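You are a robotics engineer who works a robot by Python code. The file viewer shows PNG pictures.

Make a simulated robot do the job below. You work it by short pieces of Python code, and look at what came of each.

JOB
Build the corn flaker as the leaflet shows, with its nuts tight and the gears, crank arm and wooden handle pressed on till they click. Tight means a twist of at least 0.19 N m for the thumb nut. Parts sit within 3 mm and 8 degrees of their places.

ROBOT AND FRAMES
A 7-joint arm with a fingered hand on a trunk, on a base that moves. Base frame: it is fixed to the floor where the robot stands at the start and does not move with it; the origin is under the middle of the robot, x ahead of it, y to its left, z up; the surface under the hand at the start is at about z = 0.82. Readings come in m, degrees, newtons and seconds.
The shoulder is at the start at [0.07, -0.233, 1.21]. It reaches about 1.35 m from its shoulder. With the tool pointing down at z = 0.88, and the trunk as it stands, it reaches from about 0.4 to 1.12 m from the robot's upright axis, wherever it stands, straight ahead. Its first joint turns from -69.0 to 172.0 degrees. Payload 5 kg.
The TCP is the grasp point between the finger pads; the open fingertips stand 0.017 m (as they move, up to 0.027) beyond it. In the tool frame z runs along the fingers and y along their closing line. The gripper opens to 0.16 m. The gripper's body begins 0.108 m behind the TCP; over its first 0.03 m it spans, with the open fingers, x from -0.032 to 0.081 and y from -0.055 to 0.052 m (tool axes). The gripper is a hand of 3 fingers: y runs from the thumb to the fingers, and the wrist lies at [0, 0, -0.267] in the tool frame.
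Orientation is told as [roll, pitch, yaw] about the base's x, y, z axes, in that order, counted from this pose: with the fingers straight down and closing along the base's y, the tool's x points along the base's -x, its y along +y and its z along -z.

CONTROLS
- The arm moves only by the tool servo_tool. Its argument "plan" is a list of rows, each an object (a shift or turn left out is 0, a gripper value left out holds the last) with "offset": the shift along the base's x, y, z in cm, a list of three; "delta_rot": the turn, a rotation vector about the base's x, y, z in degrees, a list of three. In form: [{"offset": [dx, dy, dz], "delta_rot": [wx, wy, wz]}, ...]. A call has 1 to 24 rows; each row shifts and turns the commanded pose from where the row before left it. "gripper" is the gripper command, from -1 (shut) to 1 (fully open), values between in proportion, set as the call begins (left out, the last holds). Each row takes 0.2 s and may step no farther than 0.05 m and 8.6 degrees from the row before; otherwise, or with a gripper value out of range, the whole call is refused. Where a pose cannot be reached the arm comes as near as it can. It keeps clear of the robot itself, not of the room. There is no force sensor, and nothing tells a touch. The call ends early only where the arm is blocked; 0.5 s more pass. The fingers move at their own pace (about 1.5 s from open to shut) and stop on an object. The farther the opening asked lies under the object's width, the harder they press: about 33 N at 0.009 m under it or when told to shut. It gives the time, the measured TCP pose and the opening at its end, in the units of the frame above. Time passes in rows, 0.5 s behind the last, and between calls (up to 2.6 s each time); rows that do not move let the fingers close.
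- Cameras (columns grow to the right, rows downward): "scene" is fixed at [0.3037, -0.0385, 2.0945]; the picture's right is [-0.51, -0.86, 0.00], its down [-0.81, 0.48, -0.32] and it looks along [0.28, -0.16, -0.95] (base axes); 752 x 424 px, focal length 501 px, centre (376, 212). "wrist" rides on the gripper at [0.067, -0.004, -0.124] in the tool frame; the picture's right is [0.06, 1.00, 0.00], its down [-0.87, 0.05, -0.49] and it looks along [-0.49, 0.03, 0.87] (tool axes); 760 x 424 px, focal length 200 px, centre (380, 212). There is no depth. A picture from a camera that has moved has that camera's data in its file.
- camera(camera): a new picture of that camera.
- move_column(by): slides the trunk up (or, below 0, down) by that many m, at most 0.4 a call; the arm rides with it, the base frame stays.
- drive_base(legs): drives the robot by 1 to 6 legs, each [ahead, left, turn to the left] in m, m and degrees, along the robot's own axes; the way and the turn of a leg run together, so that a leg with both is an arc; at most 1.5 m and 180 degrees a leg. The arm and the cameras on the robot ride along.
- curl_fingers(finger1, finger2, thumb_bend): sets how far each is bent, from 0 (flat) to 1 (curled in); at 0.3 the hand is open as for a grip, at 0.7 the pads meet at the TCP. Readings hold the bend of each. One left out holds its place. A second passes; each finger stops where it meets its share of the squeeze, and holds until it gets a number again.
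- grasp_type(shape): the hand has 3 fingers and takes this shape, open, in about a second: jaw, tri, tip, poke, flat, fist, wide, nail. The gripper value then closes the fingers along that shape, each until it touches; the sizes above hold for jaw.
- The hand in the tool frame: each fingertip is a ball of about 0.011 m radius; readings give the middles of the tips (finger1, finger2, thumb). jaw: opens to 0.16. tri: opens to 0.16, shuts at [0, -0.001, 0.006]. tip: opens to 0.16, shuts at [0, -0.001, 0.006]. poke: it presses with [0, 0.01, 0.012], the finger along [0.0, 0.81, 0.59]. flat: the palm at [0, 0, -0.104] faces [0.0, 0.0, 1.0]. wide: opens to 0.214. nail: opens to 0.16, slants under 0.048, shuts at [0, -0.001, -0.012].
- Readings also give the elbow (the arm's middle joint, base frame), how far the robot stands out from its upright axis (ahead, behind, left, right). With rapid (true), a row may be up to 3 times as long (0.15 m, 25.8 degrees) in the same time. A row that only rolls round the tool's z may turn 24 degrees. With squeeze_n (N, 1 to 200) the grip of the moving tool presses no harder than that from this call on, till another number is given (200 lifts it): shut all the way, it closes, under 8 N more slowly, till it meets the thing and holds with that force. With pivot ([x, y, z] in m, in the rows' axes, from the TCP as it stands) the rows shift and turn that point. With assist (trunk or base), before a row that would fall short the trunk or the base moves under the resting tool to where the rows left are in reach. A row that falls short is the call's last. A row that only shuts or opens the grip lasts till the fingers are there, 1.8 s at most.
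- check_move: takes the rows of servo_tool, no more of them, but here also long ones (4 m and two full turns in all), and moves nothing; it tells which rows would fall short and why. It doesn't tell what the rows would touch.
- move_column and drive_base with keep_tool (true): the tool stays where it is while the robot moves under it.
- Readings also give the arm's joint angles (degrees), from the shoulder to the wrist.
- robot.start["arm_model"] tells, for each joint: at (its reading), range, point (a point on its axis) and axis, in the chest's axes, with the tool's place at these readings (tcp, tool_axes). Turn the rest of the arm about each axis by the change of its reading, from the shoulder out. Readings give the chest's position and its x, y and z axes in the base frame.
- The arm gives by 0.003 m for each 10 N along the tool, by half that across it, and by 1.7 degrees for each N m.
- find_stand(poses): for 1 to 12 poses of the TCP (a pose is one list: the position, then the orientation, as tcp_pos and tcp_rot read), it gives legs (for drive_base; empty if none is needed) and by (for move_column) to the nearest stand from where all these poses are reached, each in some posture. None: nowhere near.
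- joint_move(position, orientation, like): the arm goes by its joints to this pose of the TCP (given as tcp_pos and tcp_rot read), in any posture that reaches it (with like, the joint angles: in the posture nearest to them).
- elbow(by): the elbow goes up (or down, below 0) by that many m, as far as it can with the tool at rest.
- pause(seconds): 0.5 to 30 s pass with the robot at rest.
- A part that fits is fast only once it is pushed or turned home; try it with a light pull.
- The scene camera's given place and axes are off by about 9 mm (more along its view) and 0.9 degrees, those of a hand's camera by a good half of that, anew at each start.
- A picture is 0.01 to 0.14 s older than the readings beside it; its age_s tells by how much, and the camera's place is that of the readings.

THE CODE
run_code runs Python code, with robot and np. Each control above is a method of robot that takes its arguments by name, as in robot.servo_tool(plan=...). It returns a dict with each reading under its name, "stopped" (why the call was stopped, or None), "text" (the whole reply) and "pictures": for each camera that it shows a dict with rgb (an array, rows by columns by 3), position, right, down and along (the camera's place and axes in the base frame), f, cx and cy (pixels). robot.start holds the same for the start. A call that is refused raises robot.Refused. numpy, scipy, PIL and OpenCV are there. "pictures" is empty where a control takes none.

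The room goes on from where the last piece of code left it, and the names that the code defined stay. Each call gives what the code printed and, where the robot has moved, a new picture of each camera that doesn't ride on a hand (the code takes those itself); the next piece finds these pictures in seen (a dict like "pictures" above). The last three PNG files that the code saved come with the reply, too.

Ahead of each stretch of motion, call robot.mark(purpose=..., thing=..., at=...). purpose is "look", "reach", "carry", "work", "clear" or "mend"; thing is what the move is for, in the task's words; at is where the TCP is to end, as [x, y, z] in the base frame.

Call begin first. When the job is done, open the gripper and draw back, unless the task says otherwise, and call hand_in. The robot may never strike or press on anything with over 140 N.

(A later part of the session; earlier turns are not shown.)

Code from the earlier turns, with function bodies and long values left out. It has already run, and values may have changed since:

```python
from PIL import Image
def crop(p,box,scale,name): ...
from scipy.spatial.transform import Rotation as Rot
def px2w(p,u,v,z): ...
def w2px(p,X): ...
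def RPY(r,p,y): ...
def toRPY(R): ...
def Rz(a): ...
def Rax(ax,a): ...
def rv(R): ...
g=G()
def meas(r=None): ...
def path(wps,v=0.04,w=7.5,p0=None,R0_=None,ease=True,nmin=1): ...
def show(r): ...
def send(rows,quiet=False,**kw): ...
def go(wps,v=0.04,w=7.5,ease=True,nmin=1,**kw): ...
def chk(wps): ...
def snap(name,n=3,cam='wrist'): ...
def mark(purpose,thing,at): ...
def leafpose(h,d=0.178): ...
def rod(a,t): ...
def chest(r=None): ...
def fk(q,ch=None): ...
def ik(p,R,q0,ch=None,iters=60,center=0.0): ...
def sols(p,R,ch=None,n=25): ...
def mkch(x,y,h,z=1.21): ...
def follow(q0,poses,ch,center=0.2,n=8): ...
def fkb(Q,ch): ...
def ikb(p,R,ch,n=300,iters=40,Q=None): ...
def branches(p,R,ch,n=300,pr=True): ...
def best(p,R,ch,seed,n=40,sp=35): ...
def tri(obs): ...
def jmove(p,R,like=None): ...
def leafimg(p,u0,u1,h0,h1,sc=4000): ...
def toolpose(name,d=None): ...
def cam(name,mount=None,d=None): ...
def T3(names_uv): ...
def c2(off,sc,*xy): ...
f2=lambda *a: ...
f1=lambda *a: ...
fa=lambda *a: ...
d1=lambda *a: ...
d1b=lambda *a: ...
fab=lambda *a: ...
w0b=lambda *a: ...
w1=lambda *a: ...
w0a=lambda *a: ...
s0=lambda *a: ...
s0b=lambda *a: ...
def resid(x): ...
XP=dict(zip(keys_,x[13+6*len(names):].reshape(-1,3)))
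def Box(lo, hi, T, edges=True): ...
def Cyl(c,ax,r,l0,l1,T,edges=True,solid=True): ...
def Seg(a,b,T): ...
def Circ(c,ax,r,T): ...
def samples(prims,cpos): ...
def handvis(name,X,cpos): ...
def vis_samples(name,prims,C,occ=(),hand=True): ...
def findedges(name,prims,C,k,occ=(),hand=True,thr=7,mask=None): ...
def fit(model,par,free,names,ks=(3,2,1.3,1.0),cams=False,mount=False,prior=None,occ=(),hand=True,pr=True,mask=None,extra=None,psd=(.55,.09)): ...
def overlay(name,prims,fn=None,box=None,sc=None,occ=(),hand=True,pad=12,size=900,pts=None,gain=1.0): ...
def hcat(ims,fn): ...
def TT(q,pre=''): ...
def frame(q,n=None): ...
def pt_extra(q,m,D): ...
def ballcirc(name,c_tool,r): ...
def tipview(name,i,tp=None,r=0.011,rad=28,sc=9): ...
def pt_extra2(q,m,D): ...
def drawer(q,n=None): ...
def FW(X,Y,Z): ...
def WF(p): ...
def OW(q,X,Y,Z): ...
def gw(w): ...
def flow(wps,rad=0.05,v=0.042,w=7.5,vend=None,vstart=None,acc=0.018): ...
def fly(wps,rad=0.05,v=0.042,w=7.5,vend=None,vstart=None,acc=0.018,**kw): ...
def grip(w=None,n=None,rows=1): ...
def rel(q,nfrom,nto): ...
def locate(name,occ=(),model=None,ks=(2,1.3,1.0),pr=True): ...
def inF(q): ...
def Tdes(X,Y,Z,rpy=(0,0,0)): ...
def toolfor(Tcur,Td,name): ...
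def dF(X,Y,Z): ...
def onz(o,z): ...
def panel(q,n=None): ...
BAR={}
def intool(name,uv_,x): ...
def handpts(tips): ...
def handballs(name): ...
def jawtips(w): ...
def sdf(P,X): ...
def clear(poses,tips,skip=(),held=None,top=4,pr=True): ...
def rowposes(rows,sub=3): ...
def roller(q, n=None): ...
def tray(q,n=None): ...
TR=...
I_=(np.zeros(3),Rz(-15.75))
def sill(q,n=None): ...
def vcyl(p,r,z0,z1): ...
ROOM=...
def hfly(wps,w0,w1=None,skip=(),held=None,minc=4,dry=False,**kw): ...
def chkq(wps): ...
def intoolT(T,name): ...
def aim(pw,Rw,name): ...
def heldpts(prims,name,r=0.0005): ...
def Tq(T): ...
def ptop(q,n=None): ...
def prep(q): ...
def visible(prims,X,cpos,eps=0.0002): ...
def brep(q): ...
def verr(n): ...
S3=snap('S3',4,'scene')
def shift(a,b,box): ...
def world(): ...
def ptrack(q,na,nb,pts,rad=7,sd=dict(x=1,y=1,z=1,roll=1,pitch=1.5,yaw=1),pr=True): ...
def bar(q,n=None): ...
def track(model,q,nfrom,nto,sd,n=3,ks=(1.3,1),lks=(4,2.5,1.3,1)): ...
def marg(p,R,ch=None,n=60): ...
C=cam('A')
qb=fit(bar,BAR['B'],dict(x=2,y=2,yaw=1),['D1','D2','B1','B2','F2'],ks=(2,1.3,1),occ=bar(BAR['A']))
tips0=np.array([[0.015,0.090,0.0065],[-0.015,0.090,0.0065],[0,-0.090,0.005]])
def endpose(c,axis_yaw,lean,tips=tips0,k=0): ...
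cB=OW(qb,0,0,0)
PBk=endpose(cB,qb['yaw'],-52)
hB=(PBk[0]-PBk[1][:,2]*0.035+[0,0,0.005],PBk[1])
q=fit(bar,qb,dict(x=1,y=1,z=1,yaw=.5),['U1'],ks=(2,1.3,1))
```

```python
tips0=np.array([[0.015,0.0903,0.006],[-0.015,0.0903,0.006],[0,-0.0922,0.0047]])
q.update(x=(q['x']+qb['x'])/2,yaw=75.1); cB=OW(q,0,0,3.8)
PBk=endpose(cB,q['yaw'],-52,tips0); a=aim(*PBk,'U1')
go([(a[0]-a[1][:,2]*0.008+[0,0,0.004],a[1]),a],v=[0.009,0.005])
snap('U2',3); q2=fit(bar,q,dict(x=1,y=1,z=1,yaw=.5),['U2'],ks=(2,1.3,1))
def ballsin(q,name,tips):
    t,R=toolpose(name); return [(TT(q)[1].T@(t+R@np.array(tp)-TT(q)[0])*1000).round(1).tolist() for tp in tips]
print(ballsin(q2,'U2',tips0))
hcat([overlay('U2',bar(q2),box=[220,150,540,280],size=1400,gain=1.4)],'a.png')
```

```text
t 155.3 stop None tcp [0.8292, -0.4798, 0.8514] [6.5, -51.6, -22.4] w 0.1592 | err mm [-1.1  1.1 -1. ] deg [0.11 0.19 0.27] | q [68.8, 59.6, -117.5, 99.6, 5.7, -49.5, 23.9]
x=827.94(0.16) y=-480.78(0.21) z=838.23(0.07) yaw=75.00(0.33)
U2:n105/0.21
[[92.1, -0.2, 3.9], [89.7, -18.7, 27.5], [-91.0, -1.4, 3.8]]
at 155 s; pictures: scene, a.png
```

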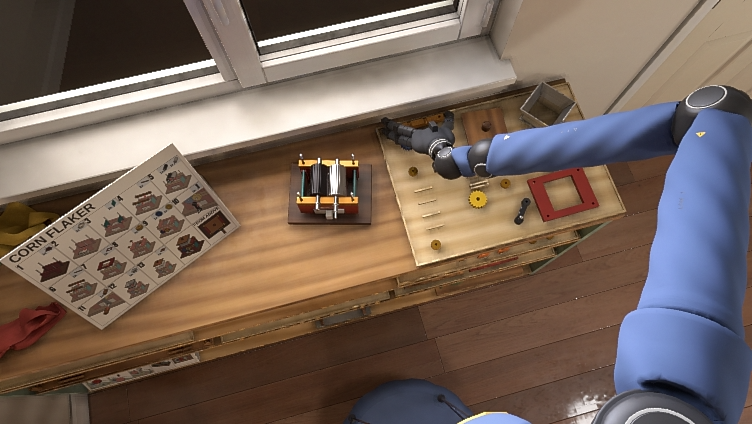

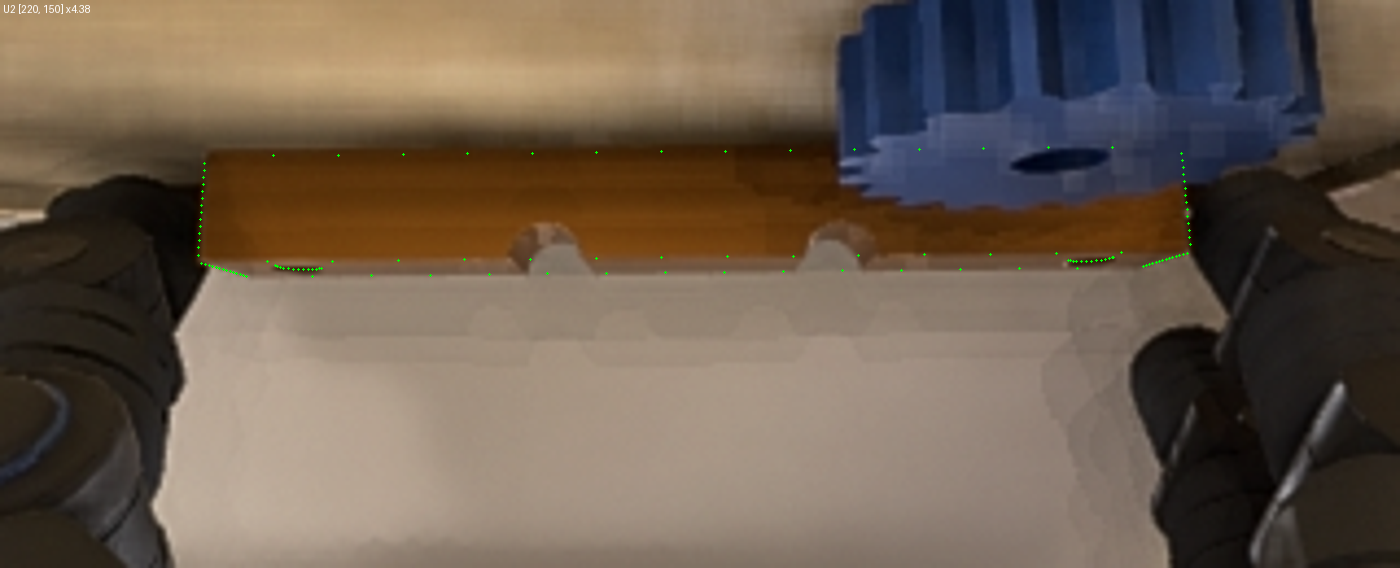

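```python
def curl(**kw):
    r=robot.curl_fingers(**kw); g.last=r; show(r); print('tips',(np.array(r['fingertips'])*1000).round(1).tolist(),r['bend']); return r
curl(finger1=0.38,thumb_bend=0.38)
mark('carry','upper bearing bar',[0.73,-0.46,0.85])
go([(g.p+[0,0,0.022],None)],v=0.007)
snap('U3',3); print((np.array(g.last['fingertips'])*1000).round(1).tolist())
q3=rel(q2,'U2','U3'); q3=fit(bar,q3,dict(x=1,y=1.5,z=2,yaw=.7,roll=5,pitch=1),['U3'],ks=(3,2,1.3,1)); print(ballsin(q3,'U3',g.last['fingertips']))
hcat([overlay('U3',bar(q3),box=[220,150,540,280],size=1400,gain=1.4)],'a.png')
```

```text
t 156.5 stop None tcp [0.8289, -0.4809, 0.8497] [6.5, -51.6, -22.4] w 0.1553 | err mm [-1.4 -0.  -2.7] deg [0.11 0.19 0.27] | q [68.8, 59.5, -117.5, 99.5, 5.7, -49.5, 23.9]
tips [[15.0, 80.1, 5.4], [-15.1, 90.0, 6.1], [0.5, -89.8, 0.8]] [0.35, 0.3, 0.34]
t 157.8 stop None tcp [0.8301, -0.4797, 0.8722] [6.6, -51.6, -22.9] w 0.1531 | err mm [-0.2  1.2 -2.2] deg [ 0.16  0.17 -0.15] | q [70.6, 60.7, -117.1, 101.6, 3.0, -50.5, 25.3]
[[15.2, 71.4, 6.5], [-15.1, 90.0, 6.1], [-0.3, -95.1, 0.6]]
x=827.64(0.72) y=-481.80(0.96) z=859.08(0.20) yaw=74.09(0.58) roll=-5.63(0.95) pitch=0.33(0.16)
U3:n54/0.29
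[[74.5, 0.0, 3.4], [90.6, -21.3, 26.8], [-92.8, 0.1, 6.4]]
at 158 s; pictures: scene, a.png
```

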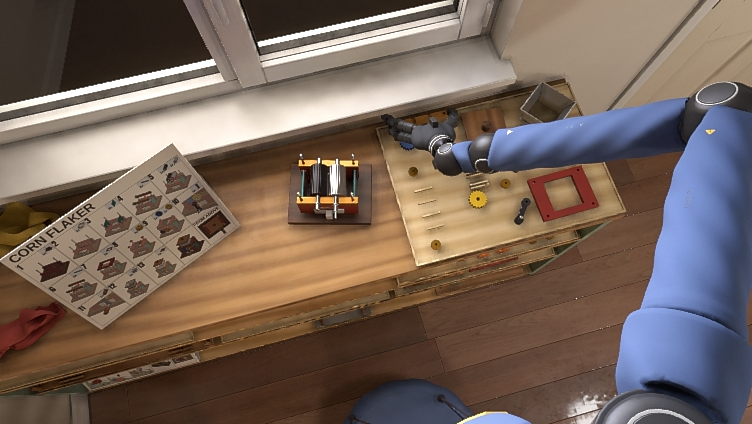

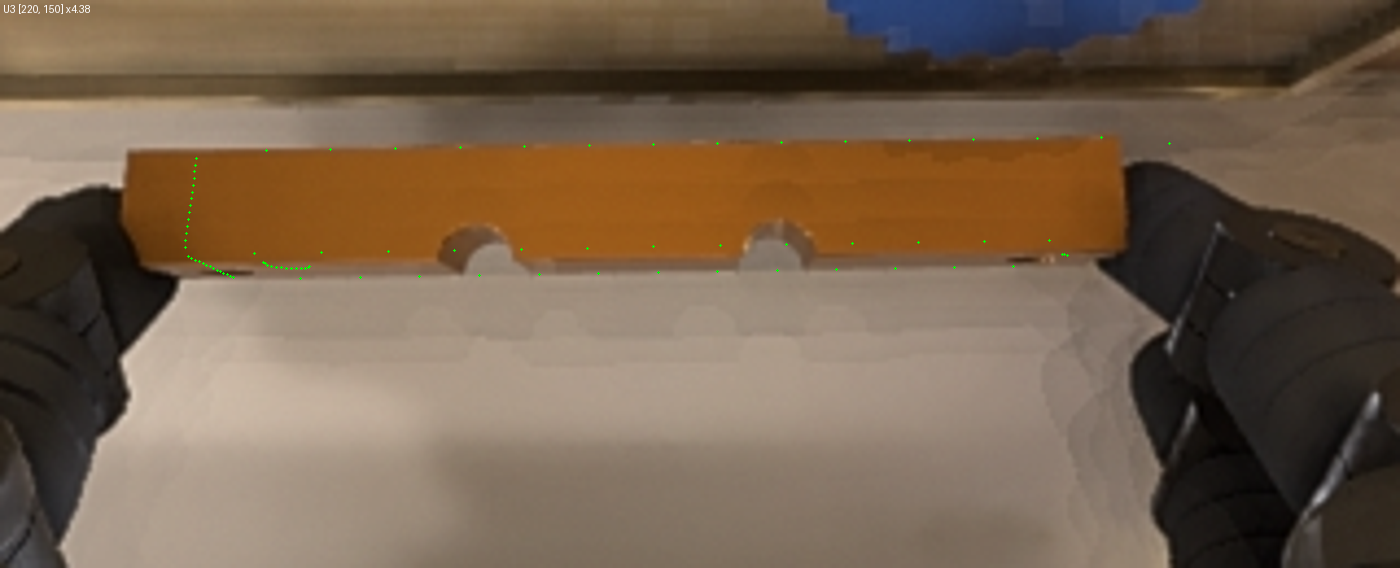

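```python
q3=rel(q2,'U2','U3'); d=OW(q3,-11,0,0)*1000; q3.update(x=d[0],y=d[1],z=d[2])
q3=fit(bar,q3,dict(x=1.5,y=1.5,z=2,yaw=.7,roll=3,pitch=1),['U3'],ks=(3,2,1.3,1),hand=False); print(ballsin(q3,'U3',g.last['fingertips']))
hcat([overlay('U3',bar(q3),box=[220,165,540,240],size=1400,gain=1.4,hand=False)],'a.png')
def TW(X,Y,Z): return OW(TR,X,Y,Z)
def WT(p): return TT(TR)[1].T@(np.array(p)-TT(TR)[0])*1000
for k in ('nut1','blue','lid2','yellow','nut4','hand','nut2','nut3','crH','crP'): print(k,WT(XP[k]).round(0))
del ROOM['barB']
roll=-62
Td=(TW(87,165,11.2+1.0),Rz(TR['yaw']+90)@Rax([1,0,0],-roll))
print('notch normal in tray',TT(TR)[1].T@Td[1][:,2])
p_,R_=toolfor(TT(q3),Td,'U3'); print(toRPY(R_))
tipsU=np.array(g.last['fingertips']); print([(WT(p_+R_@t_)).round(1) for t_ in tipsU])
clear([(p_,R_)],tipsU,held=heldpts(bar(q3),'U3'),top=7)
mid=(g.p+I_[1]@np.array([-0.07,0,0.025]),Rot.from_rotvec(np.radians(rv(R_@g.R.T))*0.35).as_matrix()@g.R)
hfly([mid,(p_+[0,0,0.035],R_),(p_+[0,0,0.012],R_)],tipsU,held=heldpts(bar(q3),'U3'),rad=0.025,dry=True,v=0.03,w=6)
```

```text
x=823.08(0.25) y=-490.30(0.33) z=859.65(0.08) yaw=74.49(0.56) roll=-2.72(0.72) pitch=0.16(0.13)
U3:n109/0.27
[[83.9, -2.4, 2.5], [100.0, -22.6, 26.9], [-83.4, -1.0, 6.0]]
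nut1 [ 48. 227.  14.]
blue [139. 215.  12.]
lid2 [70. 58. 10.]
yellow [-73.  83.  13.]
nut4 [-164.  227.   13.]
hand [-14. -48.  39.]
nut2 [-49.  -3.  14.]
nut3 [ 25. -37.  15.]
crH [-113.  -40.   14.]
crP [-156.   -2.   35.]
notch normal in tray [ 8.82947593e-01 -7.72865342e-17  4.69471563e-01]
[ -0.06755329  12.6542628  -20.5269989 ]
[array([ 90.8, 248.5,  12.9]), array([121.9, 264.6,   6.6]), array([93.8, 81.2, 15.4])]
clear: [(np.float64(-4.4), 'trayfloor', np.int64(0), [-15, 90, 6]), (np.float64(0.4), 'table', np.int64(0), [-15, 90, 6]), (np.float64(7.8), 'sill', np.int64(0), [0, 22, -139]), (np.float64(9.3), 'rim', np.int64(0), [-15, 90, 6]), (np.float64(12.1), 'blue', np.int64(0), [-15, 85, -11]), (np.float64(15.1), 'nut1', np.int64(0), [29, 52, 6]), (np.float64(15.4), 'lid', np.int64(0), [0, -95, 1])]
clear: [(np.float64(7.6), 'trayfloor', np.int64(38), [-15, 90, 6]), (np.float64(10.4), 'sill', np.int64(38), [0, 22, -139]), (np.float64(11.2), 'wall', np.int64(0), [-15, 90, 6]), (np.float64(12.1), 'blue', np.int64(0), [28, 42, 5])]
not moved; rows 13
at 158 s; pictures: scene, a.png
```

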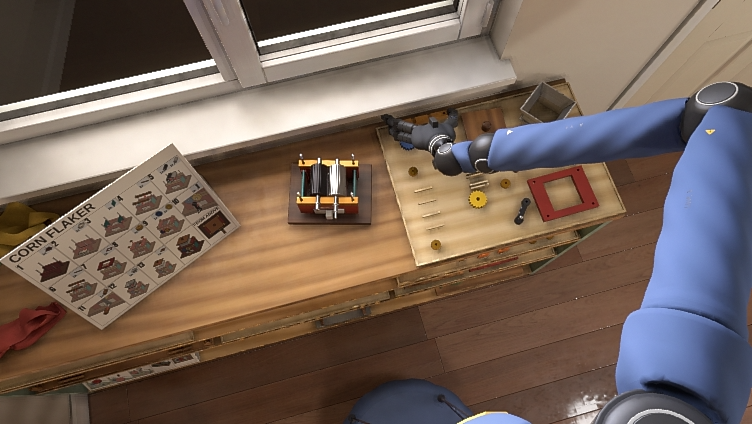

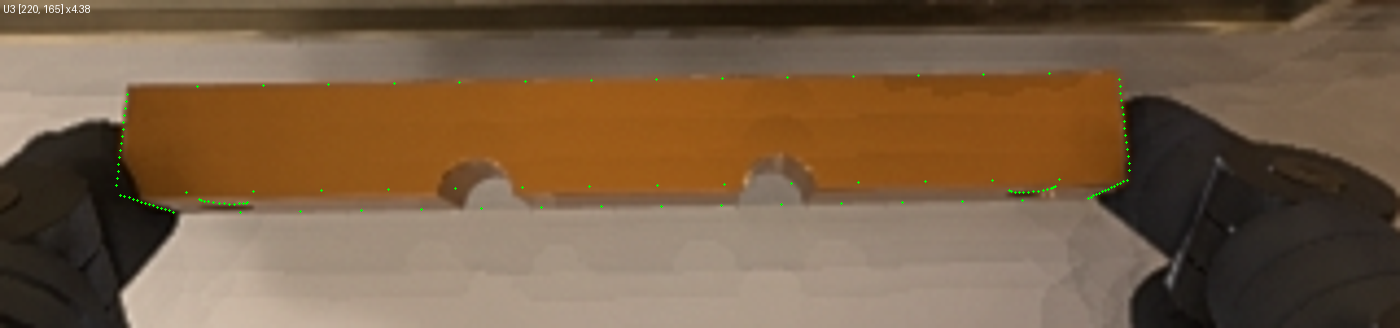

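```python
Td=(TW(87,163,11.2+1.0),Rz(TR['yaw']+90)@Rax([1,0,0],53.5))
p_,R_=toolfor(TT(q3),Td,'U3'); print(toRPY(R_)); print([(WT(p_+R_@t_)).round(1) for t_ in tipsU])
mid=(g.p+I_[1]@np.array([-0.07,0,0.025]),Rot.from_rotvec(np.radians(rv(R_@g.R.T))*0.35).as_matrix()@g.R)
hfly([mid,(p_+[0,0,0.035],R_),(p_+[0,0,0.008],R_)],tipsU,held=heldpts(bar(q3),'U3'),rad=0.025,v=0.03,w=6)
snap('U4',3); print((np.array(g.last['fingertips'])*1000).round(1).tolist())
q4=rel(q3,'U3','U4'); q4=fit(bar,q4,dict(x=1.5,y=1.5,z=1.5,yaw=.7,roll=4,pitch=.7),['U4'],ks=(3,2,1.3,1),hand=False); print(ballsin(q4,'U4',g.last['fingertips']),WT(OW(q4,0,0,0)))
hcat([overlay('U4',bar(q4),box=[220,140,540,270],size=1400,gain=1.2,hand=False)],'a.png')
```

```text
[  0.6190083    4.1813866  -20.42621607]
[array([ 90.9, 246.5,  13.3]), array([122.6, 262.6,  11.7]), array([93.4, 79.2, 16.3])]
clear: [(np.float64(8.7), 'trayfloor', np.int64(35), [-15, 90, 6]), (np.float64(11.6), 'wall', np.int64(0), [-15, 90, 6]), (np.float64(12.0), 'blue', np.int64(0), [28, 42, 5]), (np.float64(13.5), 'table', np.int64(35), [-15, 90, 6])]
t 160.7 stop None tcp [0.7471, -0.4576, 0.8549] [0.2, 4.3, -20.2] w 0.1531 | err mm [-0.2  0.9 -1.1] deg [-0.35  0.26  0.26] | q [78.4, 51.7, -106.8, 84.6, -65.8, -1.5, 53.2]
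[[15.2, 71.4, 6.5], [-15.1, 90.0, 6.1], [-0.3, -95.1, 0.6]]
x=730.90(0.17) y=-465.56(0.35) z=849.54(0.20) yaw=74.56(0.24) roll=63.13(0.52) pitch=-0.05(0.56)
U4:n93/0.26
[[83.9, -1.5, 3.9], [100.0, -17.4, 31.4], [-83.3, 1.2, 7.5]] [ 86.96889924 162.74492321  19.5353745 ]
at 161 s; pictures: scene, a.png
```

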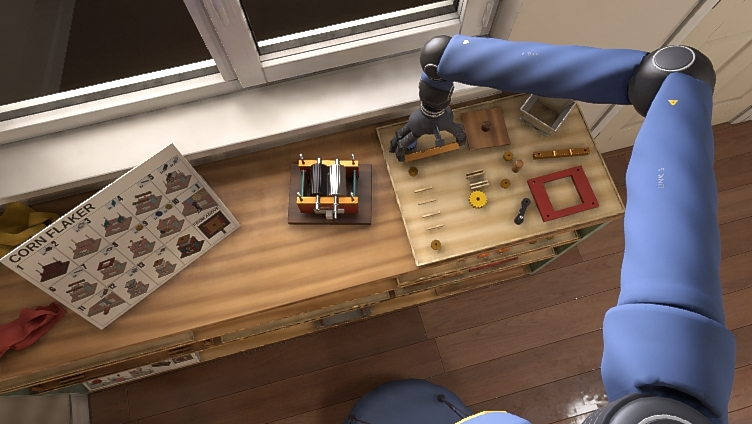

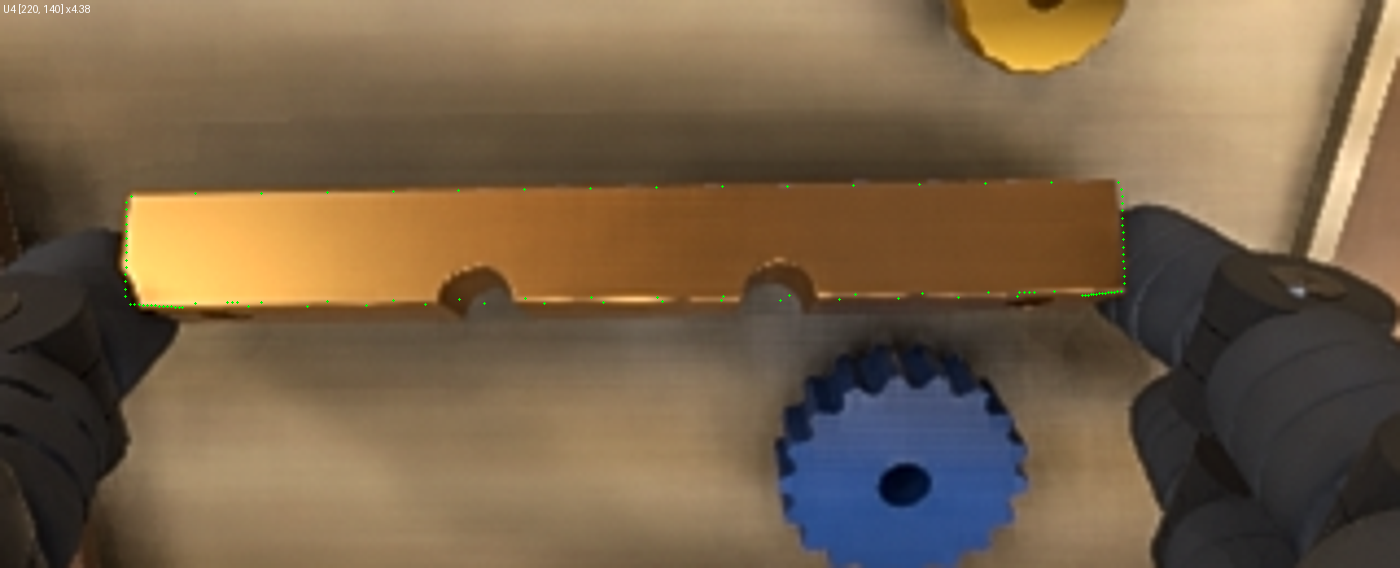

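```python
go([(g.p+[0,0,-0.0082],None)],v=0.004)
send([{'offset':[0,0,0]}]*2,gripper=1.0); print((np.array(g.last['fingertips'])*1000).round(1).tolist(),g.last['shape'])
snap('U5',3)
q5=dict(q4); q5.update(Tq((TW(91,165,7.85),Rz(TR['yaw']+90)@Rax([1,0,0],90))))
hcat([overlay('U5',bar(q5),box=[220,140,540,270],size=1400,gain=1.2,hand=False)],'a.png')
```

```text
t 161.8 stop None tcp [0.7468, -0.4581, 0.8461] [0.2, 4.3, -20.2] w 0.1531 | err mm [-0.5  0.4 -1.7] deg [-0.35  0.26  0.26] | q [78.3, 51.4, -107.7, 84.0, -64.8, -1.3, 53.1]
t 162.6 stop None tcp [0.7461, -0.4591, 0.847] [0.5, 4.4, -20.3] w 0.1508 | err mm [-1.2 -0.6 -0.8] deg [-0.04  0.25  0.14] | q [78.2, 51.5, -107.6, 84.0, -64.8, -1.2, 53.0]
[[15.1, 78.0, 7.3], [-15.1, 90.0, 6.1], [-0.2, -99.3, -0.9]] tip
at 163 s; pictures: scene, a.png
```

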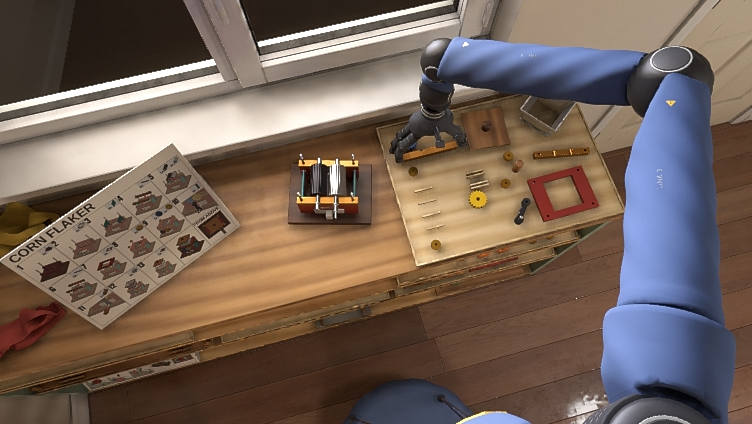

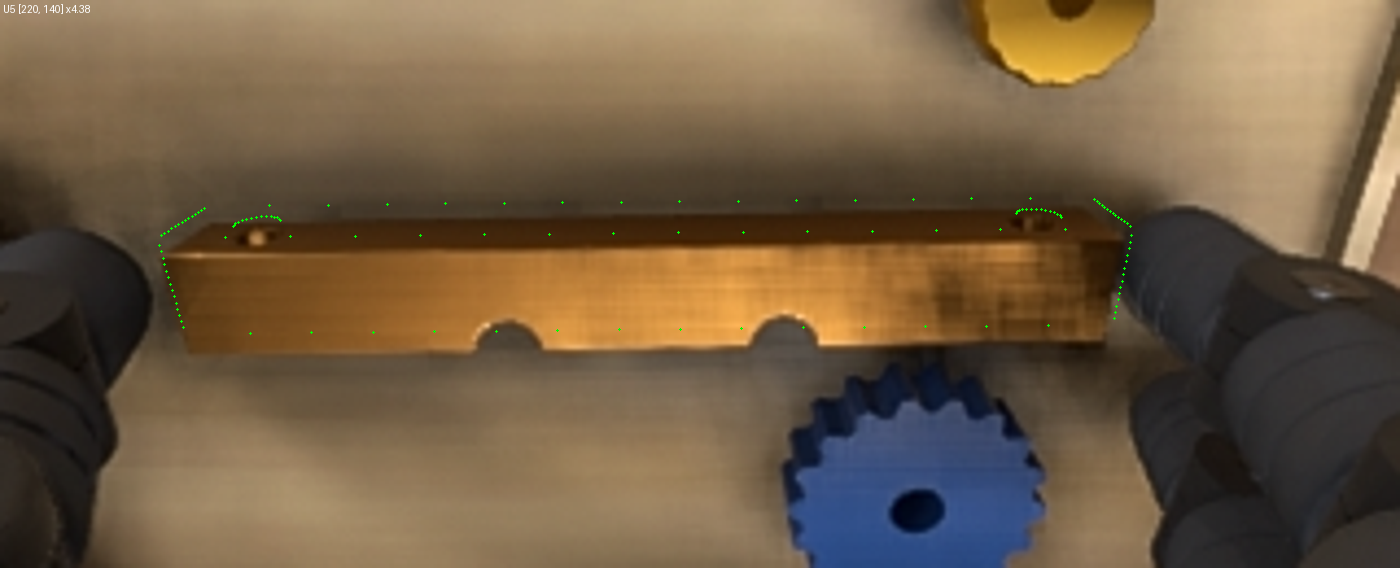

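```python
snap('U5b',3)
hcat([tipview('U5b',2,tips0[2],sc=6),tipview('U5b',0,tips0[0],sc=6),tipview('U5b',1,tips0[1],sc=6)],'a.png')
d=TW(95,165,7.85)*1000; q5.update(x=d[0],y=d[1])
q5=fit(bar,q5,dict(x=2,y=2,yaw=1,z=.5),['U5b'],ks=(3,2,1.3,1),hand=False); print(WT(OW(q5,0,0,0)))
hcat([overlay('U5b',bar(q5),box=[220,160,540,250],size=1400,gain=1.2,hand=False)],'b.png')
print(g.last['text'])
```

```text
x=737.78(0.09) y=-465.89(0.12) yaw=74.40(0.10) z=837.56(0.18)
U5b:n111/0.29
[ 93.67342039 164.30877586   7.56097423]
clock: 162.6
tcp_pos: [0.7461, -0.4591, 0.847]
tcp_rot: [0.5, 4.4, -20.3]
grip_width: 0.1508
shape: tip
bend: [0.36, 0.3, 0.32]
fingertips: [[0.0151, 0.078, 0.0073], [-0.0151, 0.09, 0.0061], [-0.0002, -0.0993, -0.0009]]
joint angles: [78.2, 51.5, -107.6, 84.0, -64.8, -1.2, 53.0]
elbow: [0.439, -0.6496, 1.4104]
joints allow a turn about the tool's z of: [120.0, -230.0]
trunk travel left (down, up): [-0.89, 0.05]
robot x, y, heading: [-0.0018, 0.0006, -0.1]
stands out: [0.841, 0.28, 0.28, 0.749]
chest position: [0.0079, -0.0068, 1.4982]
chest axes: [[1.0, 0.0001, -0.0044], [-0.0001, 1.0, 0.0051], [0.0044, -0.0051, 1.0]]
at 163 s; pictures: a.png, b.png
```

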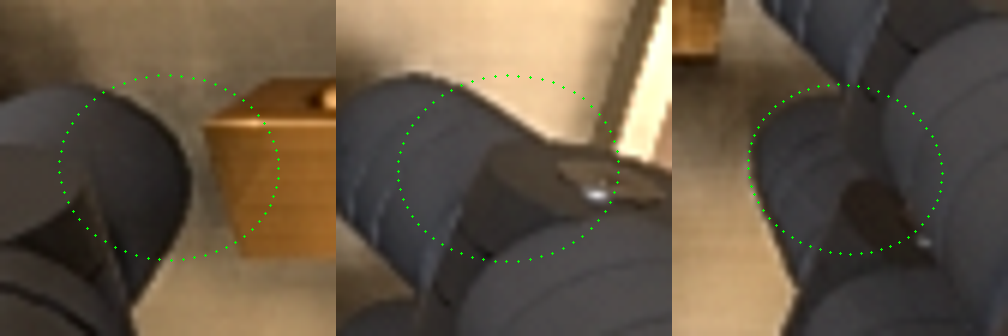

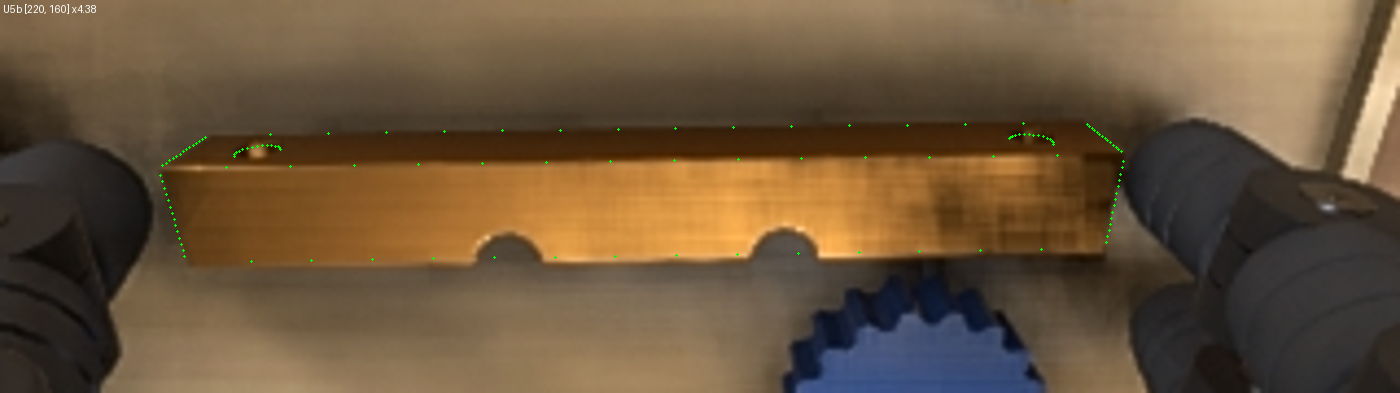

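```python
ROOM['barB']=bar(q5); ROOM['stands']=[Box([-42,45,0],[12,92,9],TT(TR))]
cB=OW(q5,0,0,0); cB[2]=0.8416
PBk=endpose(cB,q5['yaw'],-52,tips0); clear([PBk],tips0,top=6)
hB=(PBk[0]-PBk[1][:,2]*0.025+[0,0,0.008],PBk[1])
mark('reach','upper bearing bar',PBk[0])
go([(g.p+[0,0,0.028],None)],v=0.014,quiet=True)
hfly([hB],tips0,gripper=1.0,w=8)
print((np.array(g.last['fingertips'])*1000).round(1).tolist())
```

```text
clear: [(np.float64(0.6), 'trayfloor', np.int64(0), [15, 90, 6]), (np.float64(1.6), 'barB', np.int64(0), [15, 87, -5]), (np.float64(5.4), 'table', np.int64(0), [15, 90, 6]), (np.float64(6.5), 'lid', np.int64(0), [0, -92, 5]), (np.float64(8.8), 'nut1', np.int64(0), [15, 80, -30]), (np.float64(18.9), 'rim', np.int64(0), [15, 90, 6])]
clear: [(np.float64(12.9), 'barB', np.int64(10), [0, -92, 5]), (np.float64(18.2), 'lid', np.int64(26), [0, -92, 5]), (np.float64(21.1), 'nut1', np.int64(26), [15, 89, 0]), (np.float64(24.0), 'trayfloor', np.int64(26), [15, 90, 6])]
t 165.8 stop None tcp [0.7186, -0.4609, 0.8733] [6.0, -51.5, -23.1] w 0.1597 | err mm [-0.6 -0.3 -0.9] deg [-0.13  0.31 -0.21] | q [67.7, 65.5, -121.8, 113.3, 18.0, -58.2, 14.0]
[[14.9, 90.8, 7.0], [-15.1, 90.0, 6.1], [0.6, -92.1, 4.8]]
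at 166 s; pictures: scene
```

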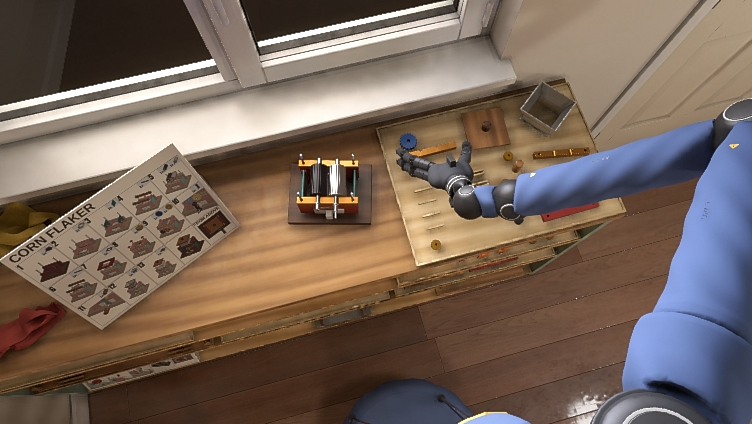

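```python
snap('U6',3)
q6=fit(bar,q5,dict(x=1,y=1,z=1,yaw=.5,H=.6,W=.5,L=.7),['U6','U5b'],ks=(2,1.3,1),cams=['U6'],hand=False)
cB=OW(q6,0,0,0); cB[2]=0.8416
PBk=endpose(cB,q6['yaw'],-52,tips0); a=aim(*PBk,'U6')
go([(a[0]-a[1][:,2]*0.008+[0,0,0.004],a[1]),a],v=[0.009,0.005])
snap('U7',3); q7=fit(bar,q6,dict(x=1,y=1,z=1,yaw=.5),['U7'],ks=(2,1.3,1)); print(ballsin(q7,'U7',tips0))
hcat([overlay('U7',bar(q7),box=[220,165,540,240],size=1400,gain=1.4)],'a.png')
```

```text
x=738.21(0.15) y=-465.88(0.13) z=837.55(0.34) yaw=74.51(0.08) H=17.69(0.15) W=15.71(0.13) L=151.61(0.34)
U6:n141/0.23 U5b:n113/0.24
   U6 [-0.14 -1.7   0.82 -0.    0.   -0.05]
t 167.2 stop None tcp [0.7371, -0.4619, 0.8493] [6.8, -51.7, -23.2] w 0.1597 | err mm [-2.2  1.4 -1.2] deg [0.07 0.25 0.01] | q [66.1, 63.4, -121.2, 109.2, 18.4, -55.8, 15.0]
x=738.59(0.31) y=-465.67(0.22) z=836.23(0.08) yaw=74.91(0.29)
U7:n91/0.29
[[94.6, 4.4, -1.9], [92.0, 27.9, 16.5], [-88.5, 3.7, -2.4]]
at 167 s; pictures: scene, a.png
```

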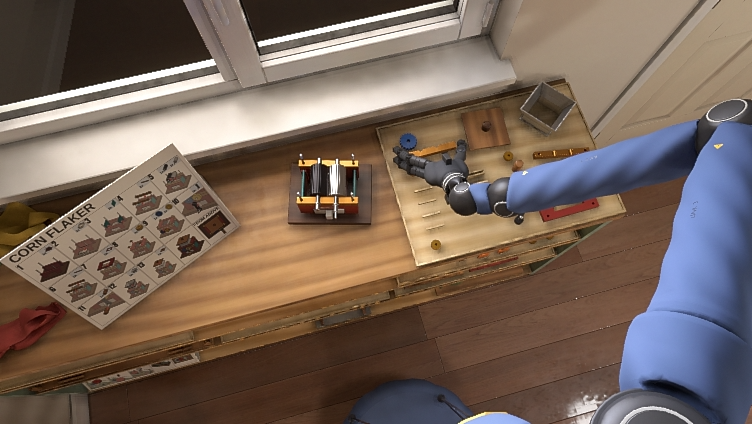

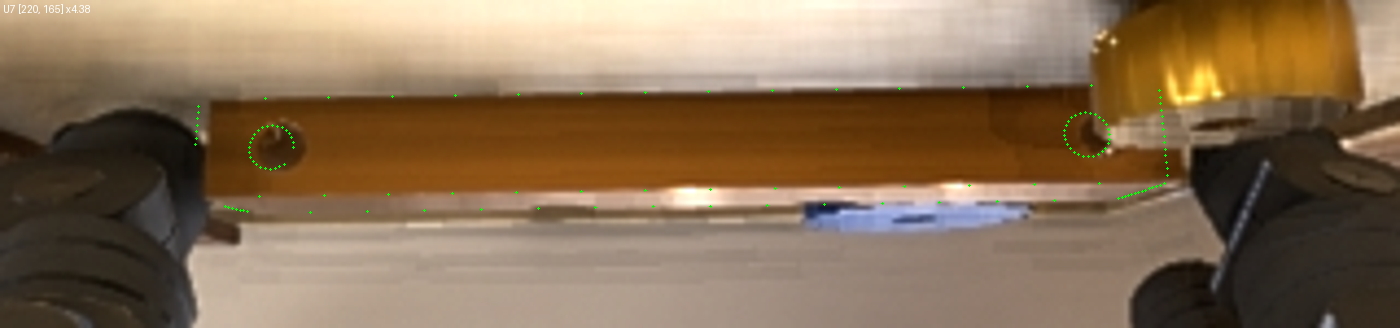

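```python
d=OW(q7,2,0,0)*1000; q7.update(x=d[0],y=d[1],H=17.8)
q7=fit(bar,q7,dict(x=1,y=1,z=1,yaw=.5),['U7'],ks=(3,2,1.3,1),hand=False); print(ballsin(q7,'U7',tips0))
curl(finger1=0.35,thumb_bend=0.40)
mark('carry','upper bearing bar',FW(-50,0,95))
go([(g.p+[0,0,0.022],None)],v=0.007)
snap('U8',3); print((np.array(g.last['fingertips'])*1000).round(1).tolist())
def holes_px(name,q): return [w2px(cam(name),OW(q,s*64.1,0,0)).round(1) for s in (-1,1)]
q8=rel(q7,'U7','U8'); tp=np.array(g.last['fingertips']); sh=((tp[0,1]+tp[2,1])/2*1000+1)
d=OW(q8,sh,0,0)*1000; q8.update(x=d[0],y=d[1],z=d[2])
q8=fit(bar,q8,dict(x=1.5,y=1.5,z=2,yaw=.7,roll=2,pitch=1),['U8'],ks=(3,2,1.3,1),hand=False); print(ballsin(q8,'U8',g.last['fingertips']))
hcat([overlay('U8',bar(q8),box=[220,165,540,240],size=1400,gain=1.4,hand=False)],'a.png')
```

```text
x=738.46(0.17) y=-463.43(0.17) z=836.36(0.06) yaw=75.04(0.27)
U7:n136/0.30
[[92.5, 4.2, -0.9], [89.8, 27.8, 17.5], [-90.6, 3.5, -1.9]]
t 168.4 stop None tcp [0.7371, -0.4615, 0.8489] [7.0, -51.7, -23.3] w 0.1662 | err mm [-2.2  1.8 -1.6] deg [0.18 0.2  0.07] | q [66.1, 63.4, -121.2, 109.1, 18.4, -55.6, 15.0]
tips [[14.9, 79.1, 5.6], [-15.1, 90.0, 6.1], [0.3, -102.3, -1.0]] [0.36, 0.3, 0.31]
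t 169.7 stop None tcp [0.7374, -0.462, 0.8705] [7.0, -51.7, -23.3] w 0.176 | err mm [-1.9  1.3 -2. ] deg [0.18 0.2  0.07] | q [66.9, 64.6, -120.3, 110.8, 16.5, -56.1, 15.3]
[[15.2, 81.4, 6.9], [-15.1, 90.0, 6.1], [0.0, -109.1, -8.1]]
x=733.99(0.39) y=-475.68(0.27) z=857.62(0.19) yaw=75.18(0.58) roll=90.32(1.14) pitch=0.01(0.20)
U8:n60/0.32
[[96.1, 3.2, 0.2], [101.9, 28.2, 18.5], [-95.1, 10.0, -12.2]]
at 170 s; pictures: scene, a.png
```

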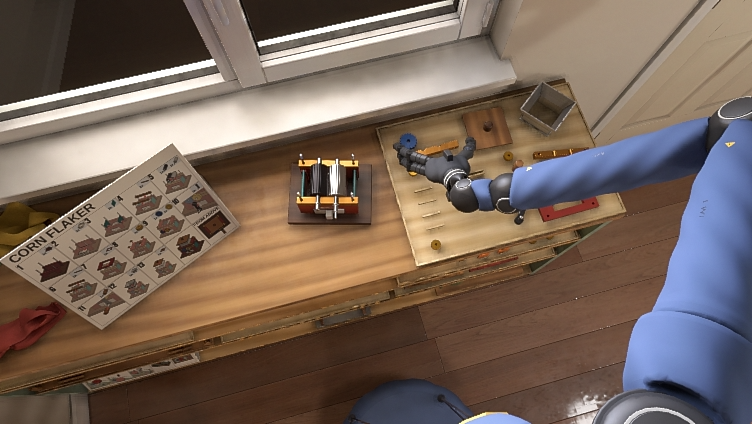

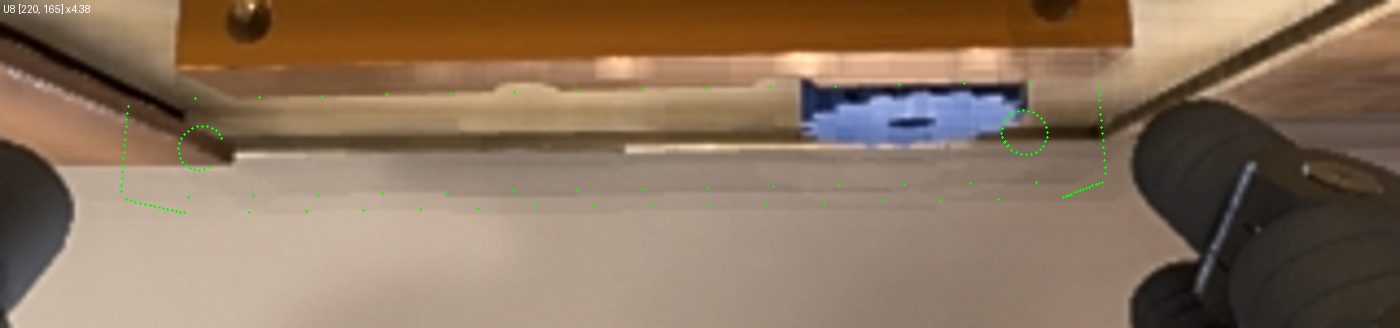

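```python
S4=snap('S4',4,'scene')
hcat([Image.fromarray(s['rgb'][95:185,385:525]).resize((840,540),Image.BICUBIC) for s in (S3,S4)],'a.png')
print(shift(S3['rgb'],S4['rgb'],[478,104,514,150]))
print(g.last['text'])
p=snap('U8b',2); crop(np.clip(p['rgb']*1.3,0,255).astype(np.uint8),(100,100,660,424),2.4,'b.png')
```

```text
(0.929, array([ 1.649, -0.298], dtype=float32))
clock: 169.7
tcp_pos: [0.7374, -0.462, 0.8705]
tcp_rot: [7.0, -51.7, -23.3]
grip_width: 0.176
shape: fingers
bend: [0.35, 0.3, 0.0]
fingertips: [[0.0152, 0.0814, 0.0069], [-0.0151, 0.09, 0.0061], [0.0, -0.1091, -0.0081]]
joint angles: [66.9, 64.6, -120.3, 110.8, 16.5, -56.1, 15.3]
elbow: [0.3091, -0.7278, 1.3771]
joints allow a turn about the tool's z of: [170.0, -200.0]
trunk travel left (down, up): [-0.89, 0.05]
robot x, y, heading: [-0.0018, 0.0006, -0.1]
stands out: [0.795, 0.28, 0.28, 0.829]
chest position: [0.0052, -0.0087, 1.5011]
chest axes: [[1.0, 0.0, -0.0032], [0.0, 1.0, 0.0053], [0.0032, -0.0053, 1.0]]
at 170 s; pictures: a.png, b.png
```

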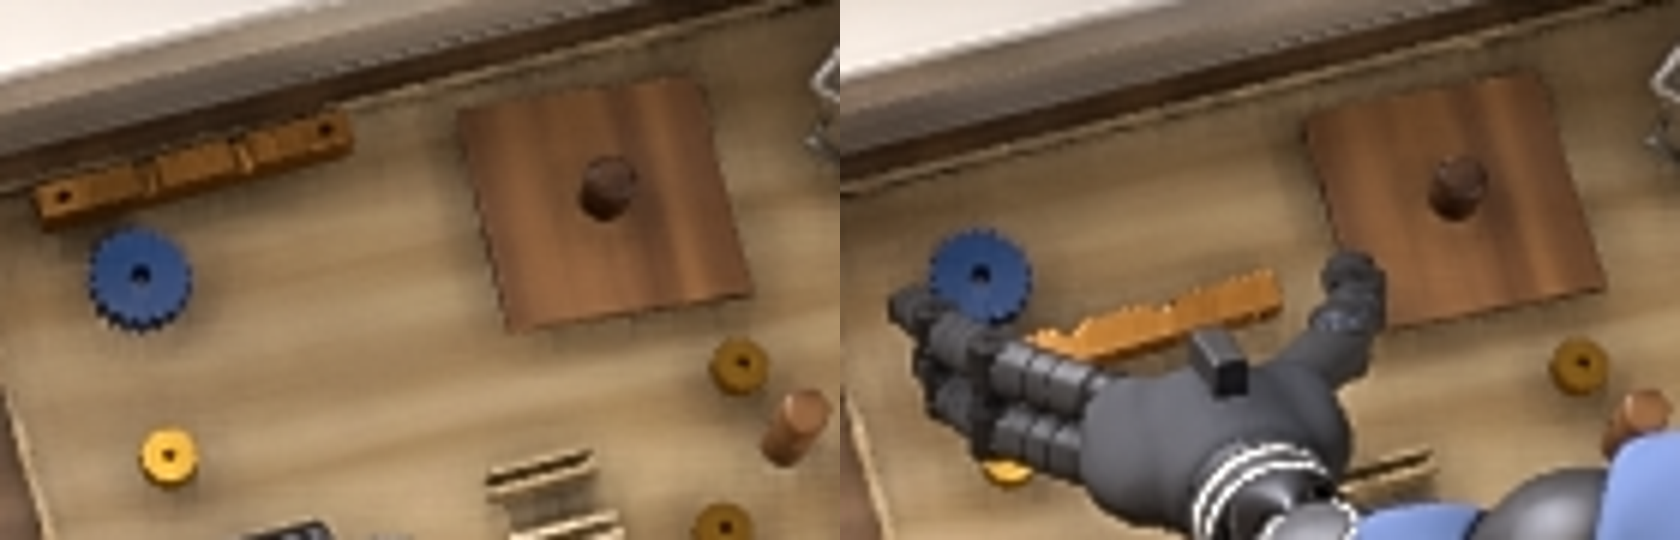

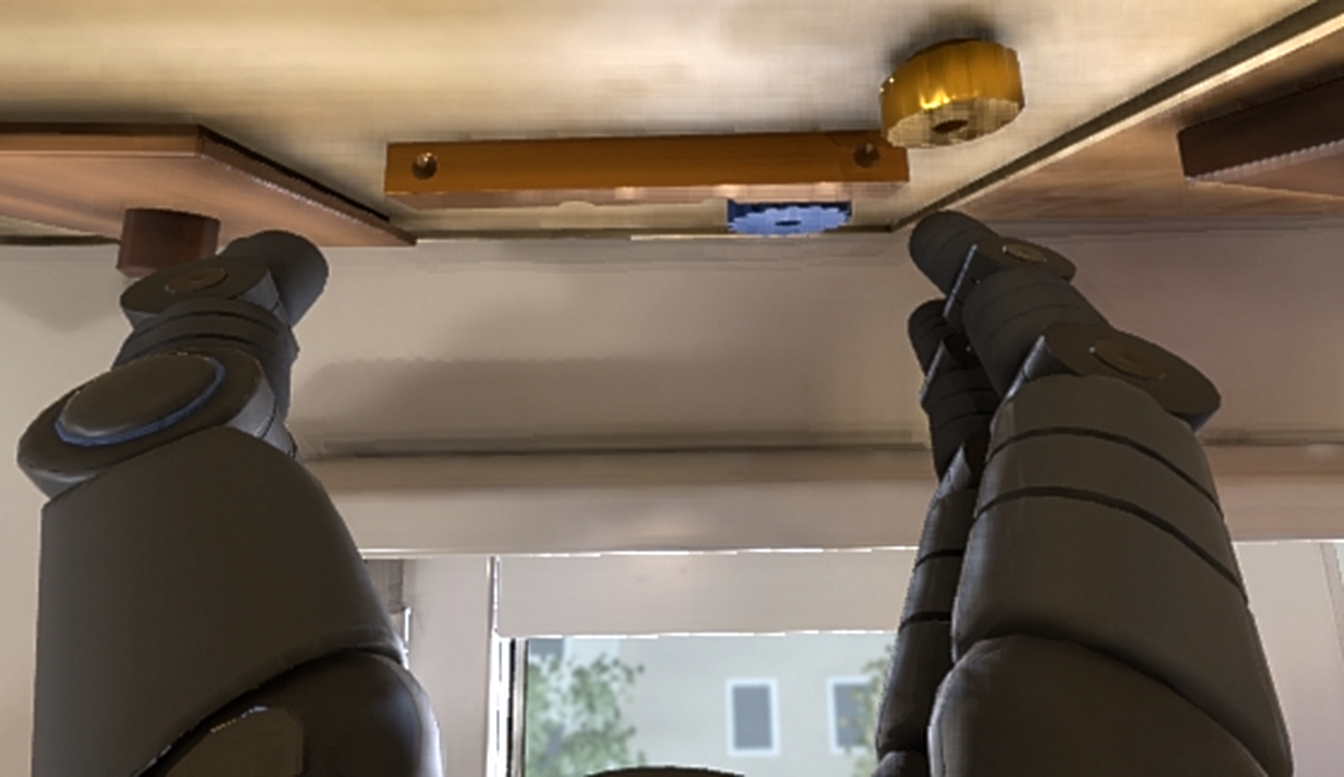

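```python
mark('mend','upper bearing bar',PBk[0])
r=robot.grasp_type(shape='jaw'); g.last=r; show(r); print(r['fingertips'],r['shape'])
snap('U9',3)
q9=dict(q7); d=OW(q7,-4,0,0)*1000; q9.update(x=d[0],y=d[1])
q9=fit(bar,q9,dict(x=1,y=3,z=1,yaw=1),['U9'],ks=(4,2,1.3,1),hand=False); print(WT(OW(q9,0,0,0)),ballsin(q9,'U9',tips0))
hcat([overlay('U9',bar(q9),box=[220,135,540,210],size=1400,gain=1.4,hand=False)],'a.png')
```

```text
t 170.6 stop None tcp [0.7376, -0.4621, 0.8705] [7.1, -51.7, -23.3] w 0.1601 | err mm [-1.7  1.2 -2. ] deg [0.24 0.18 0.15] | q [66.9, 64.6, -120.3, 110.8, 16.5, -56.1, 15.3]
[[0.0147, 0.0912, 0.007], [-0.0151, 0.09, 0.0061], [-0.0007, -0.0919, 0.0049]] jaw
x=736.03(0.15) y=-469.83(0.13) z=836.52(0.07) yaw=75.81(0.18)
U9:n133/0.22
[ 93.06494448 160.03704913   6.52359506] [[98.8, 25.7, 0.9], [95.9, 49.2, 19.3], [-84.3, 24.5, -2.3]]
at 171 s; pictures: scene, a.png
```

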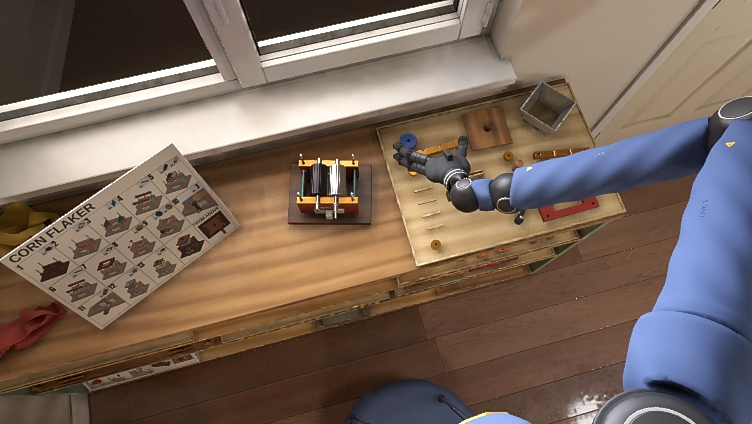

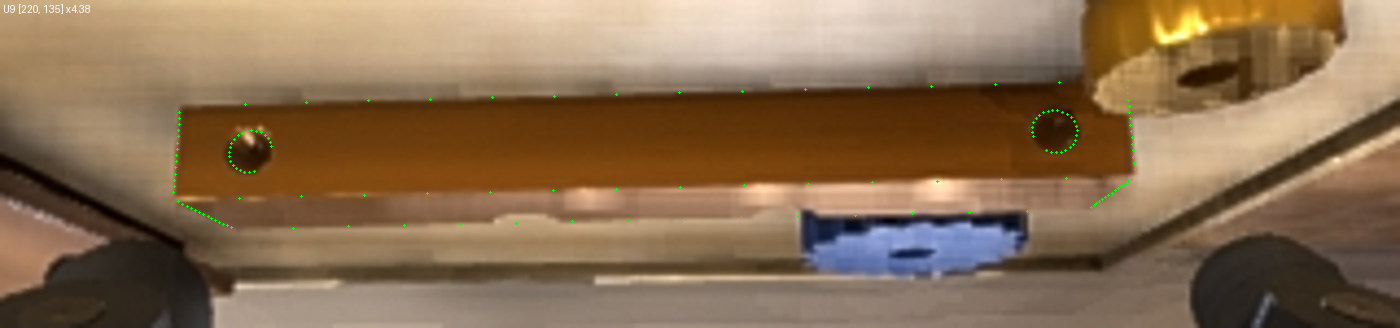

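```python
cB=OW(q9,0,0,0)+[0,0,0.0047]
PBk=endpose(cB,q9['yaw'],-52,tips0); a=aim(*PBk,'U9')
go([(a[0]+[0,0,0.014],a[1]),a],v=[0.008,0.005])
snap('U10',3); q10=fit(bar,q9,dict(x=1,y=1.5,z=1,yaw=.5),['U10'],ks=(4,2,1.3,1),hand=False); b=ballsin(q10,'U10',tips0); print(b)
assert 3.7<b[0][1]<5.9 and 3.7<b[2][1]<5.9 and abs(b[0][2])<3 and abs(b[2][2])<3
r=send([{'offset':[0,0,0]}],gripper=gw(0.136)); print((np.array(r['fingertips'])*1000).round(1).tolist(),r['bend'])
snap('U11',2)
hcat([overlay('U11',bar(q10),box=[220,165,540,260],size=1400,gain=1.4,hand=False)],'a.png')
```

```text
t 172.1 stop None tcp [0.7379, -0.4712, 0.8502] [6.4, -51.9, -22.1] w 0.1601 | err mm [-0.3 -0.8 -1.9] deg [ 0.15  0.09 -0.21] | q [65.5, 63.9, -120.9, 108.5, 19.2, -54.1, 13.6]
x=736.39(0.16) y=-470.67(0.16) z=836.53(0.06) yaw=76.08(0.24)
U10:n128/0.23
[[91.5, 4.9, 2.3], [88.9, 28.5, 20.6], [-91.6, 4.9, 0.5]]
t 173.2 stop None tcp [0.7358, -0.4691, 0.8497] [5.8, -51.9, -21.5] w 0.1359 | err mm [-2.4  1.3 -2.4] deg [-0.2   0.23 -0.08] | q [65.5, 63.8, -121.0, 108.5, 19.2, -54.5, 13.3]
[[15.0, 88.5, 4.9], [-15.0, 52.5, 10.6], [0.0, -77.2, 6.8]] [0.31, 0.48, 0.36]
at 173 s; pictures: scene, a.png
```

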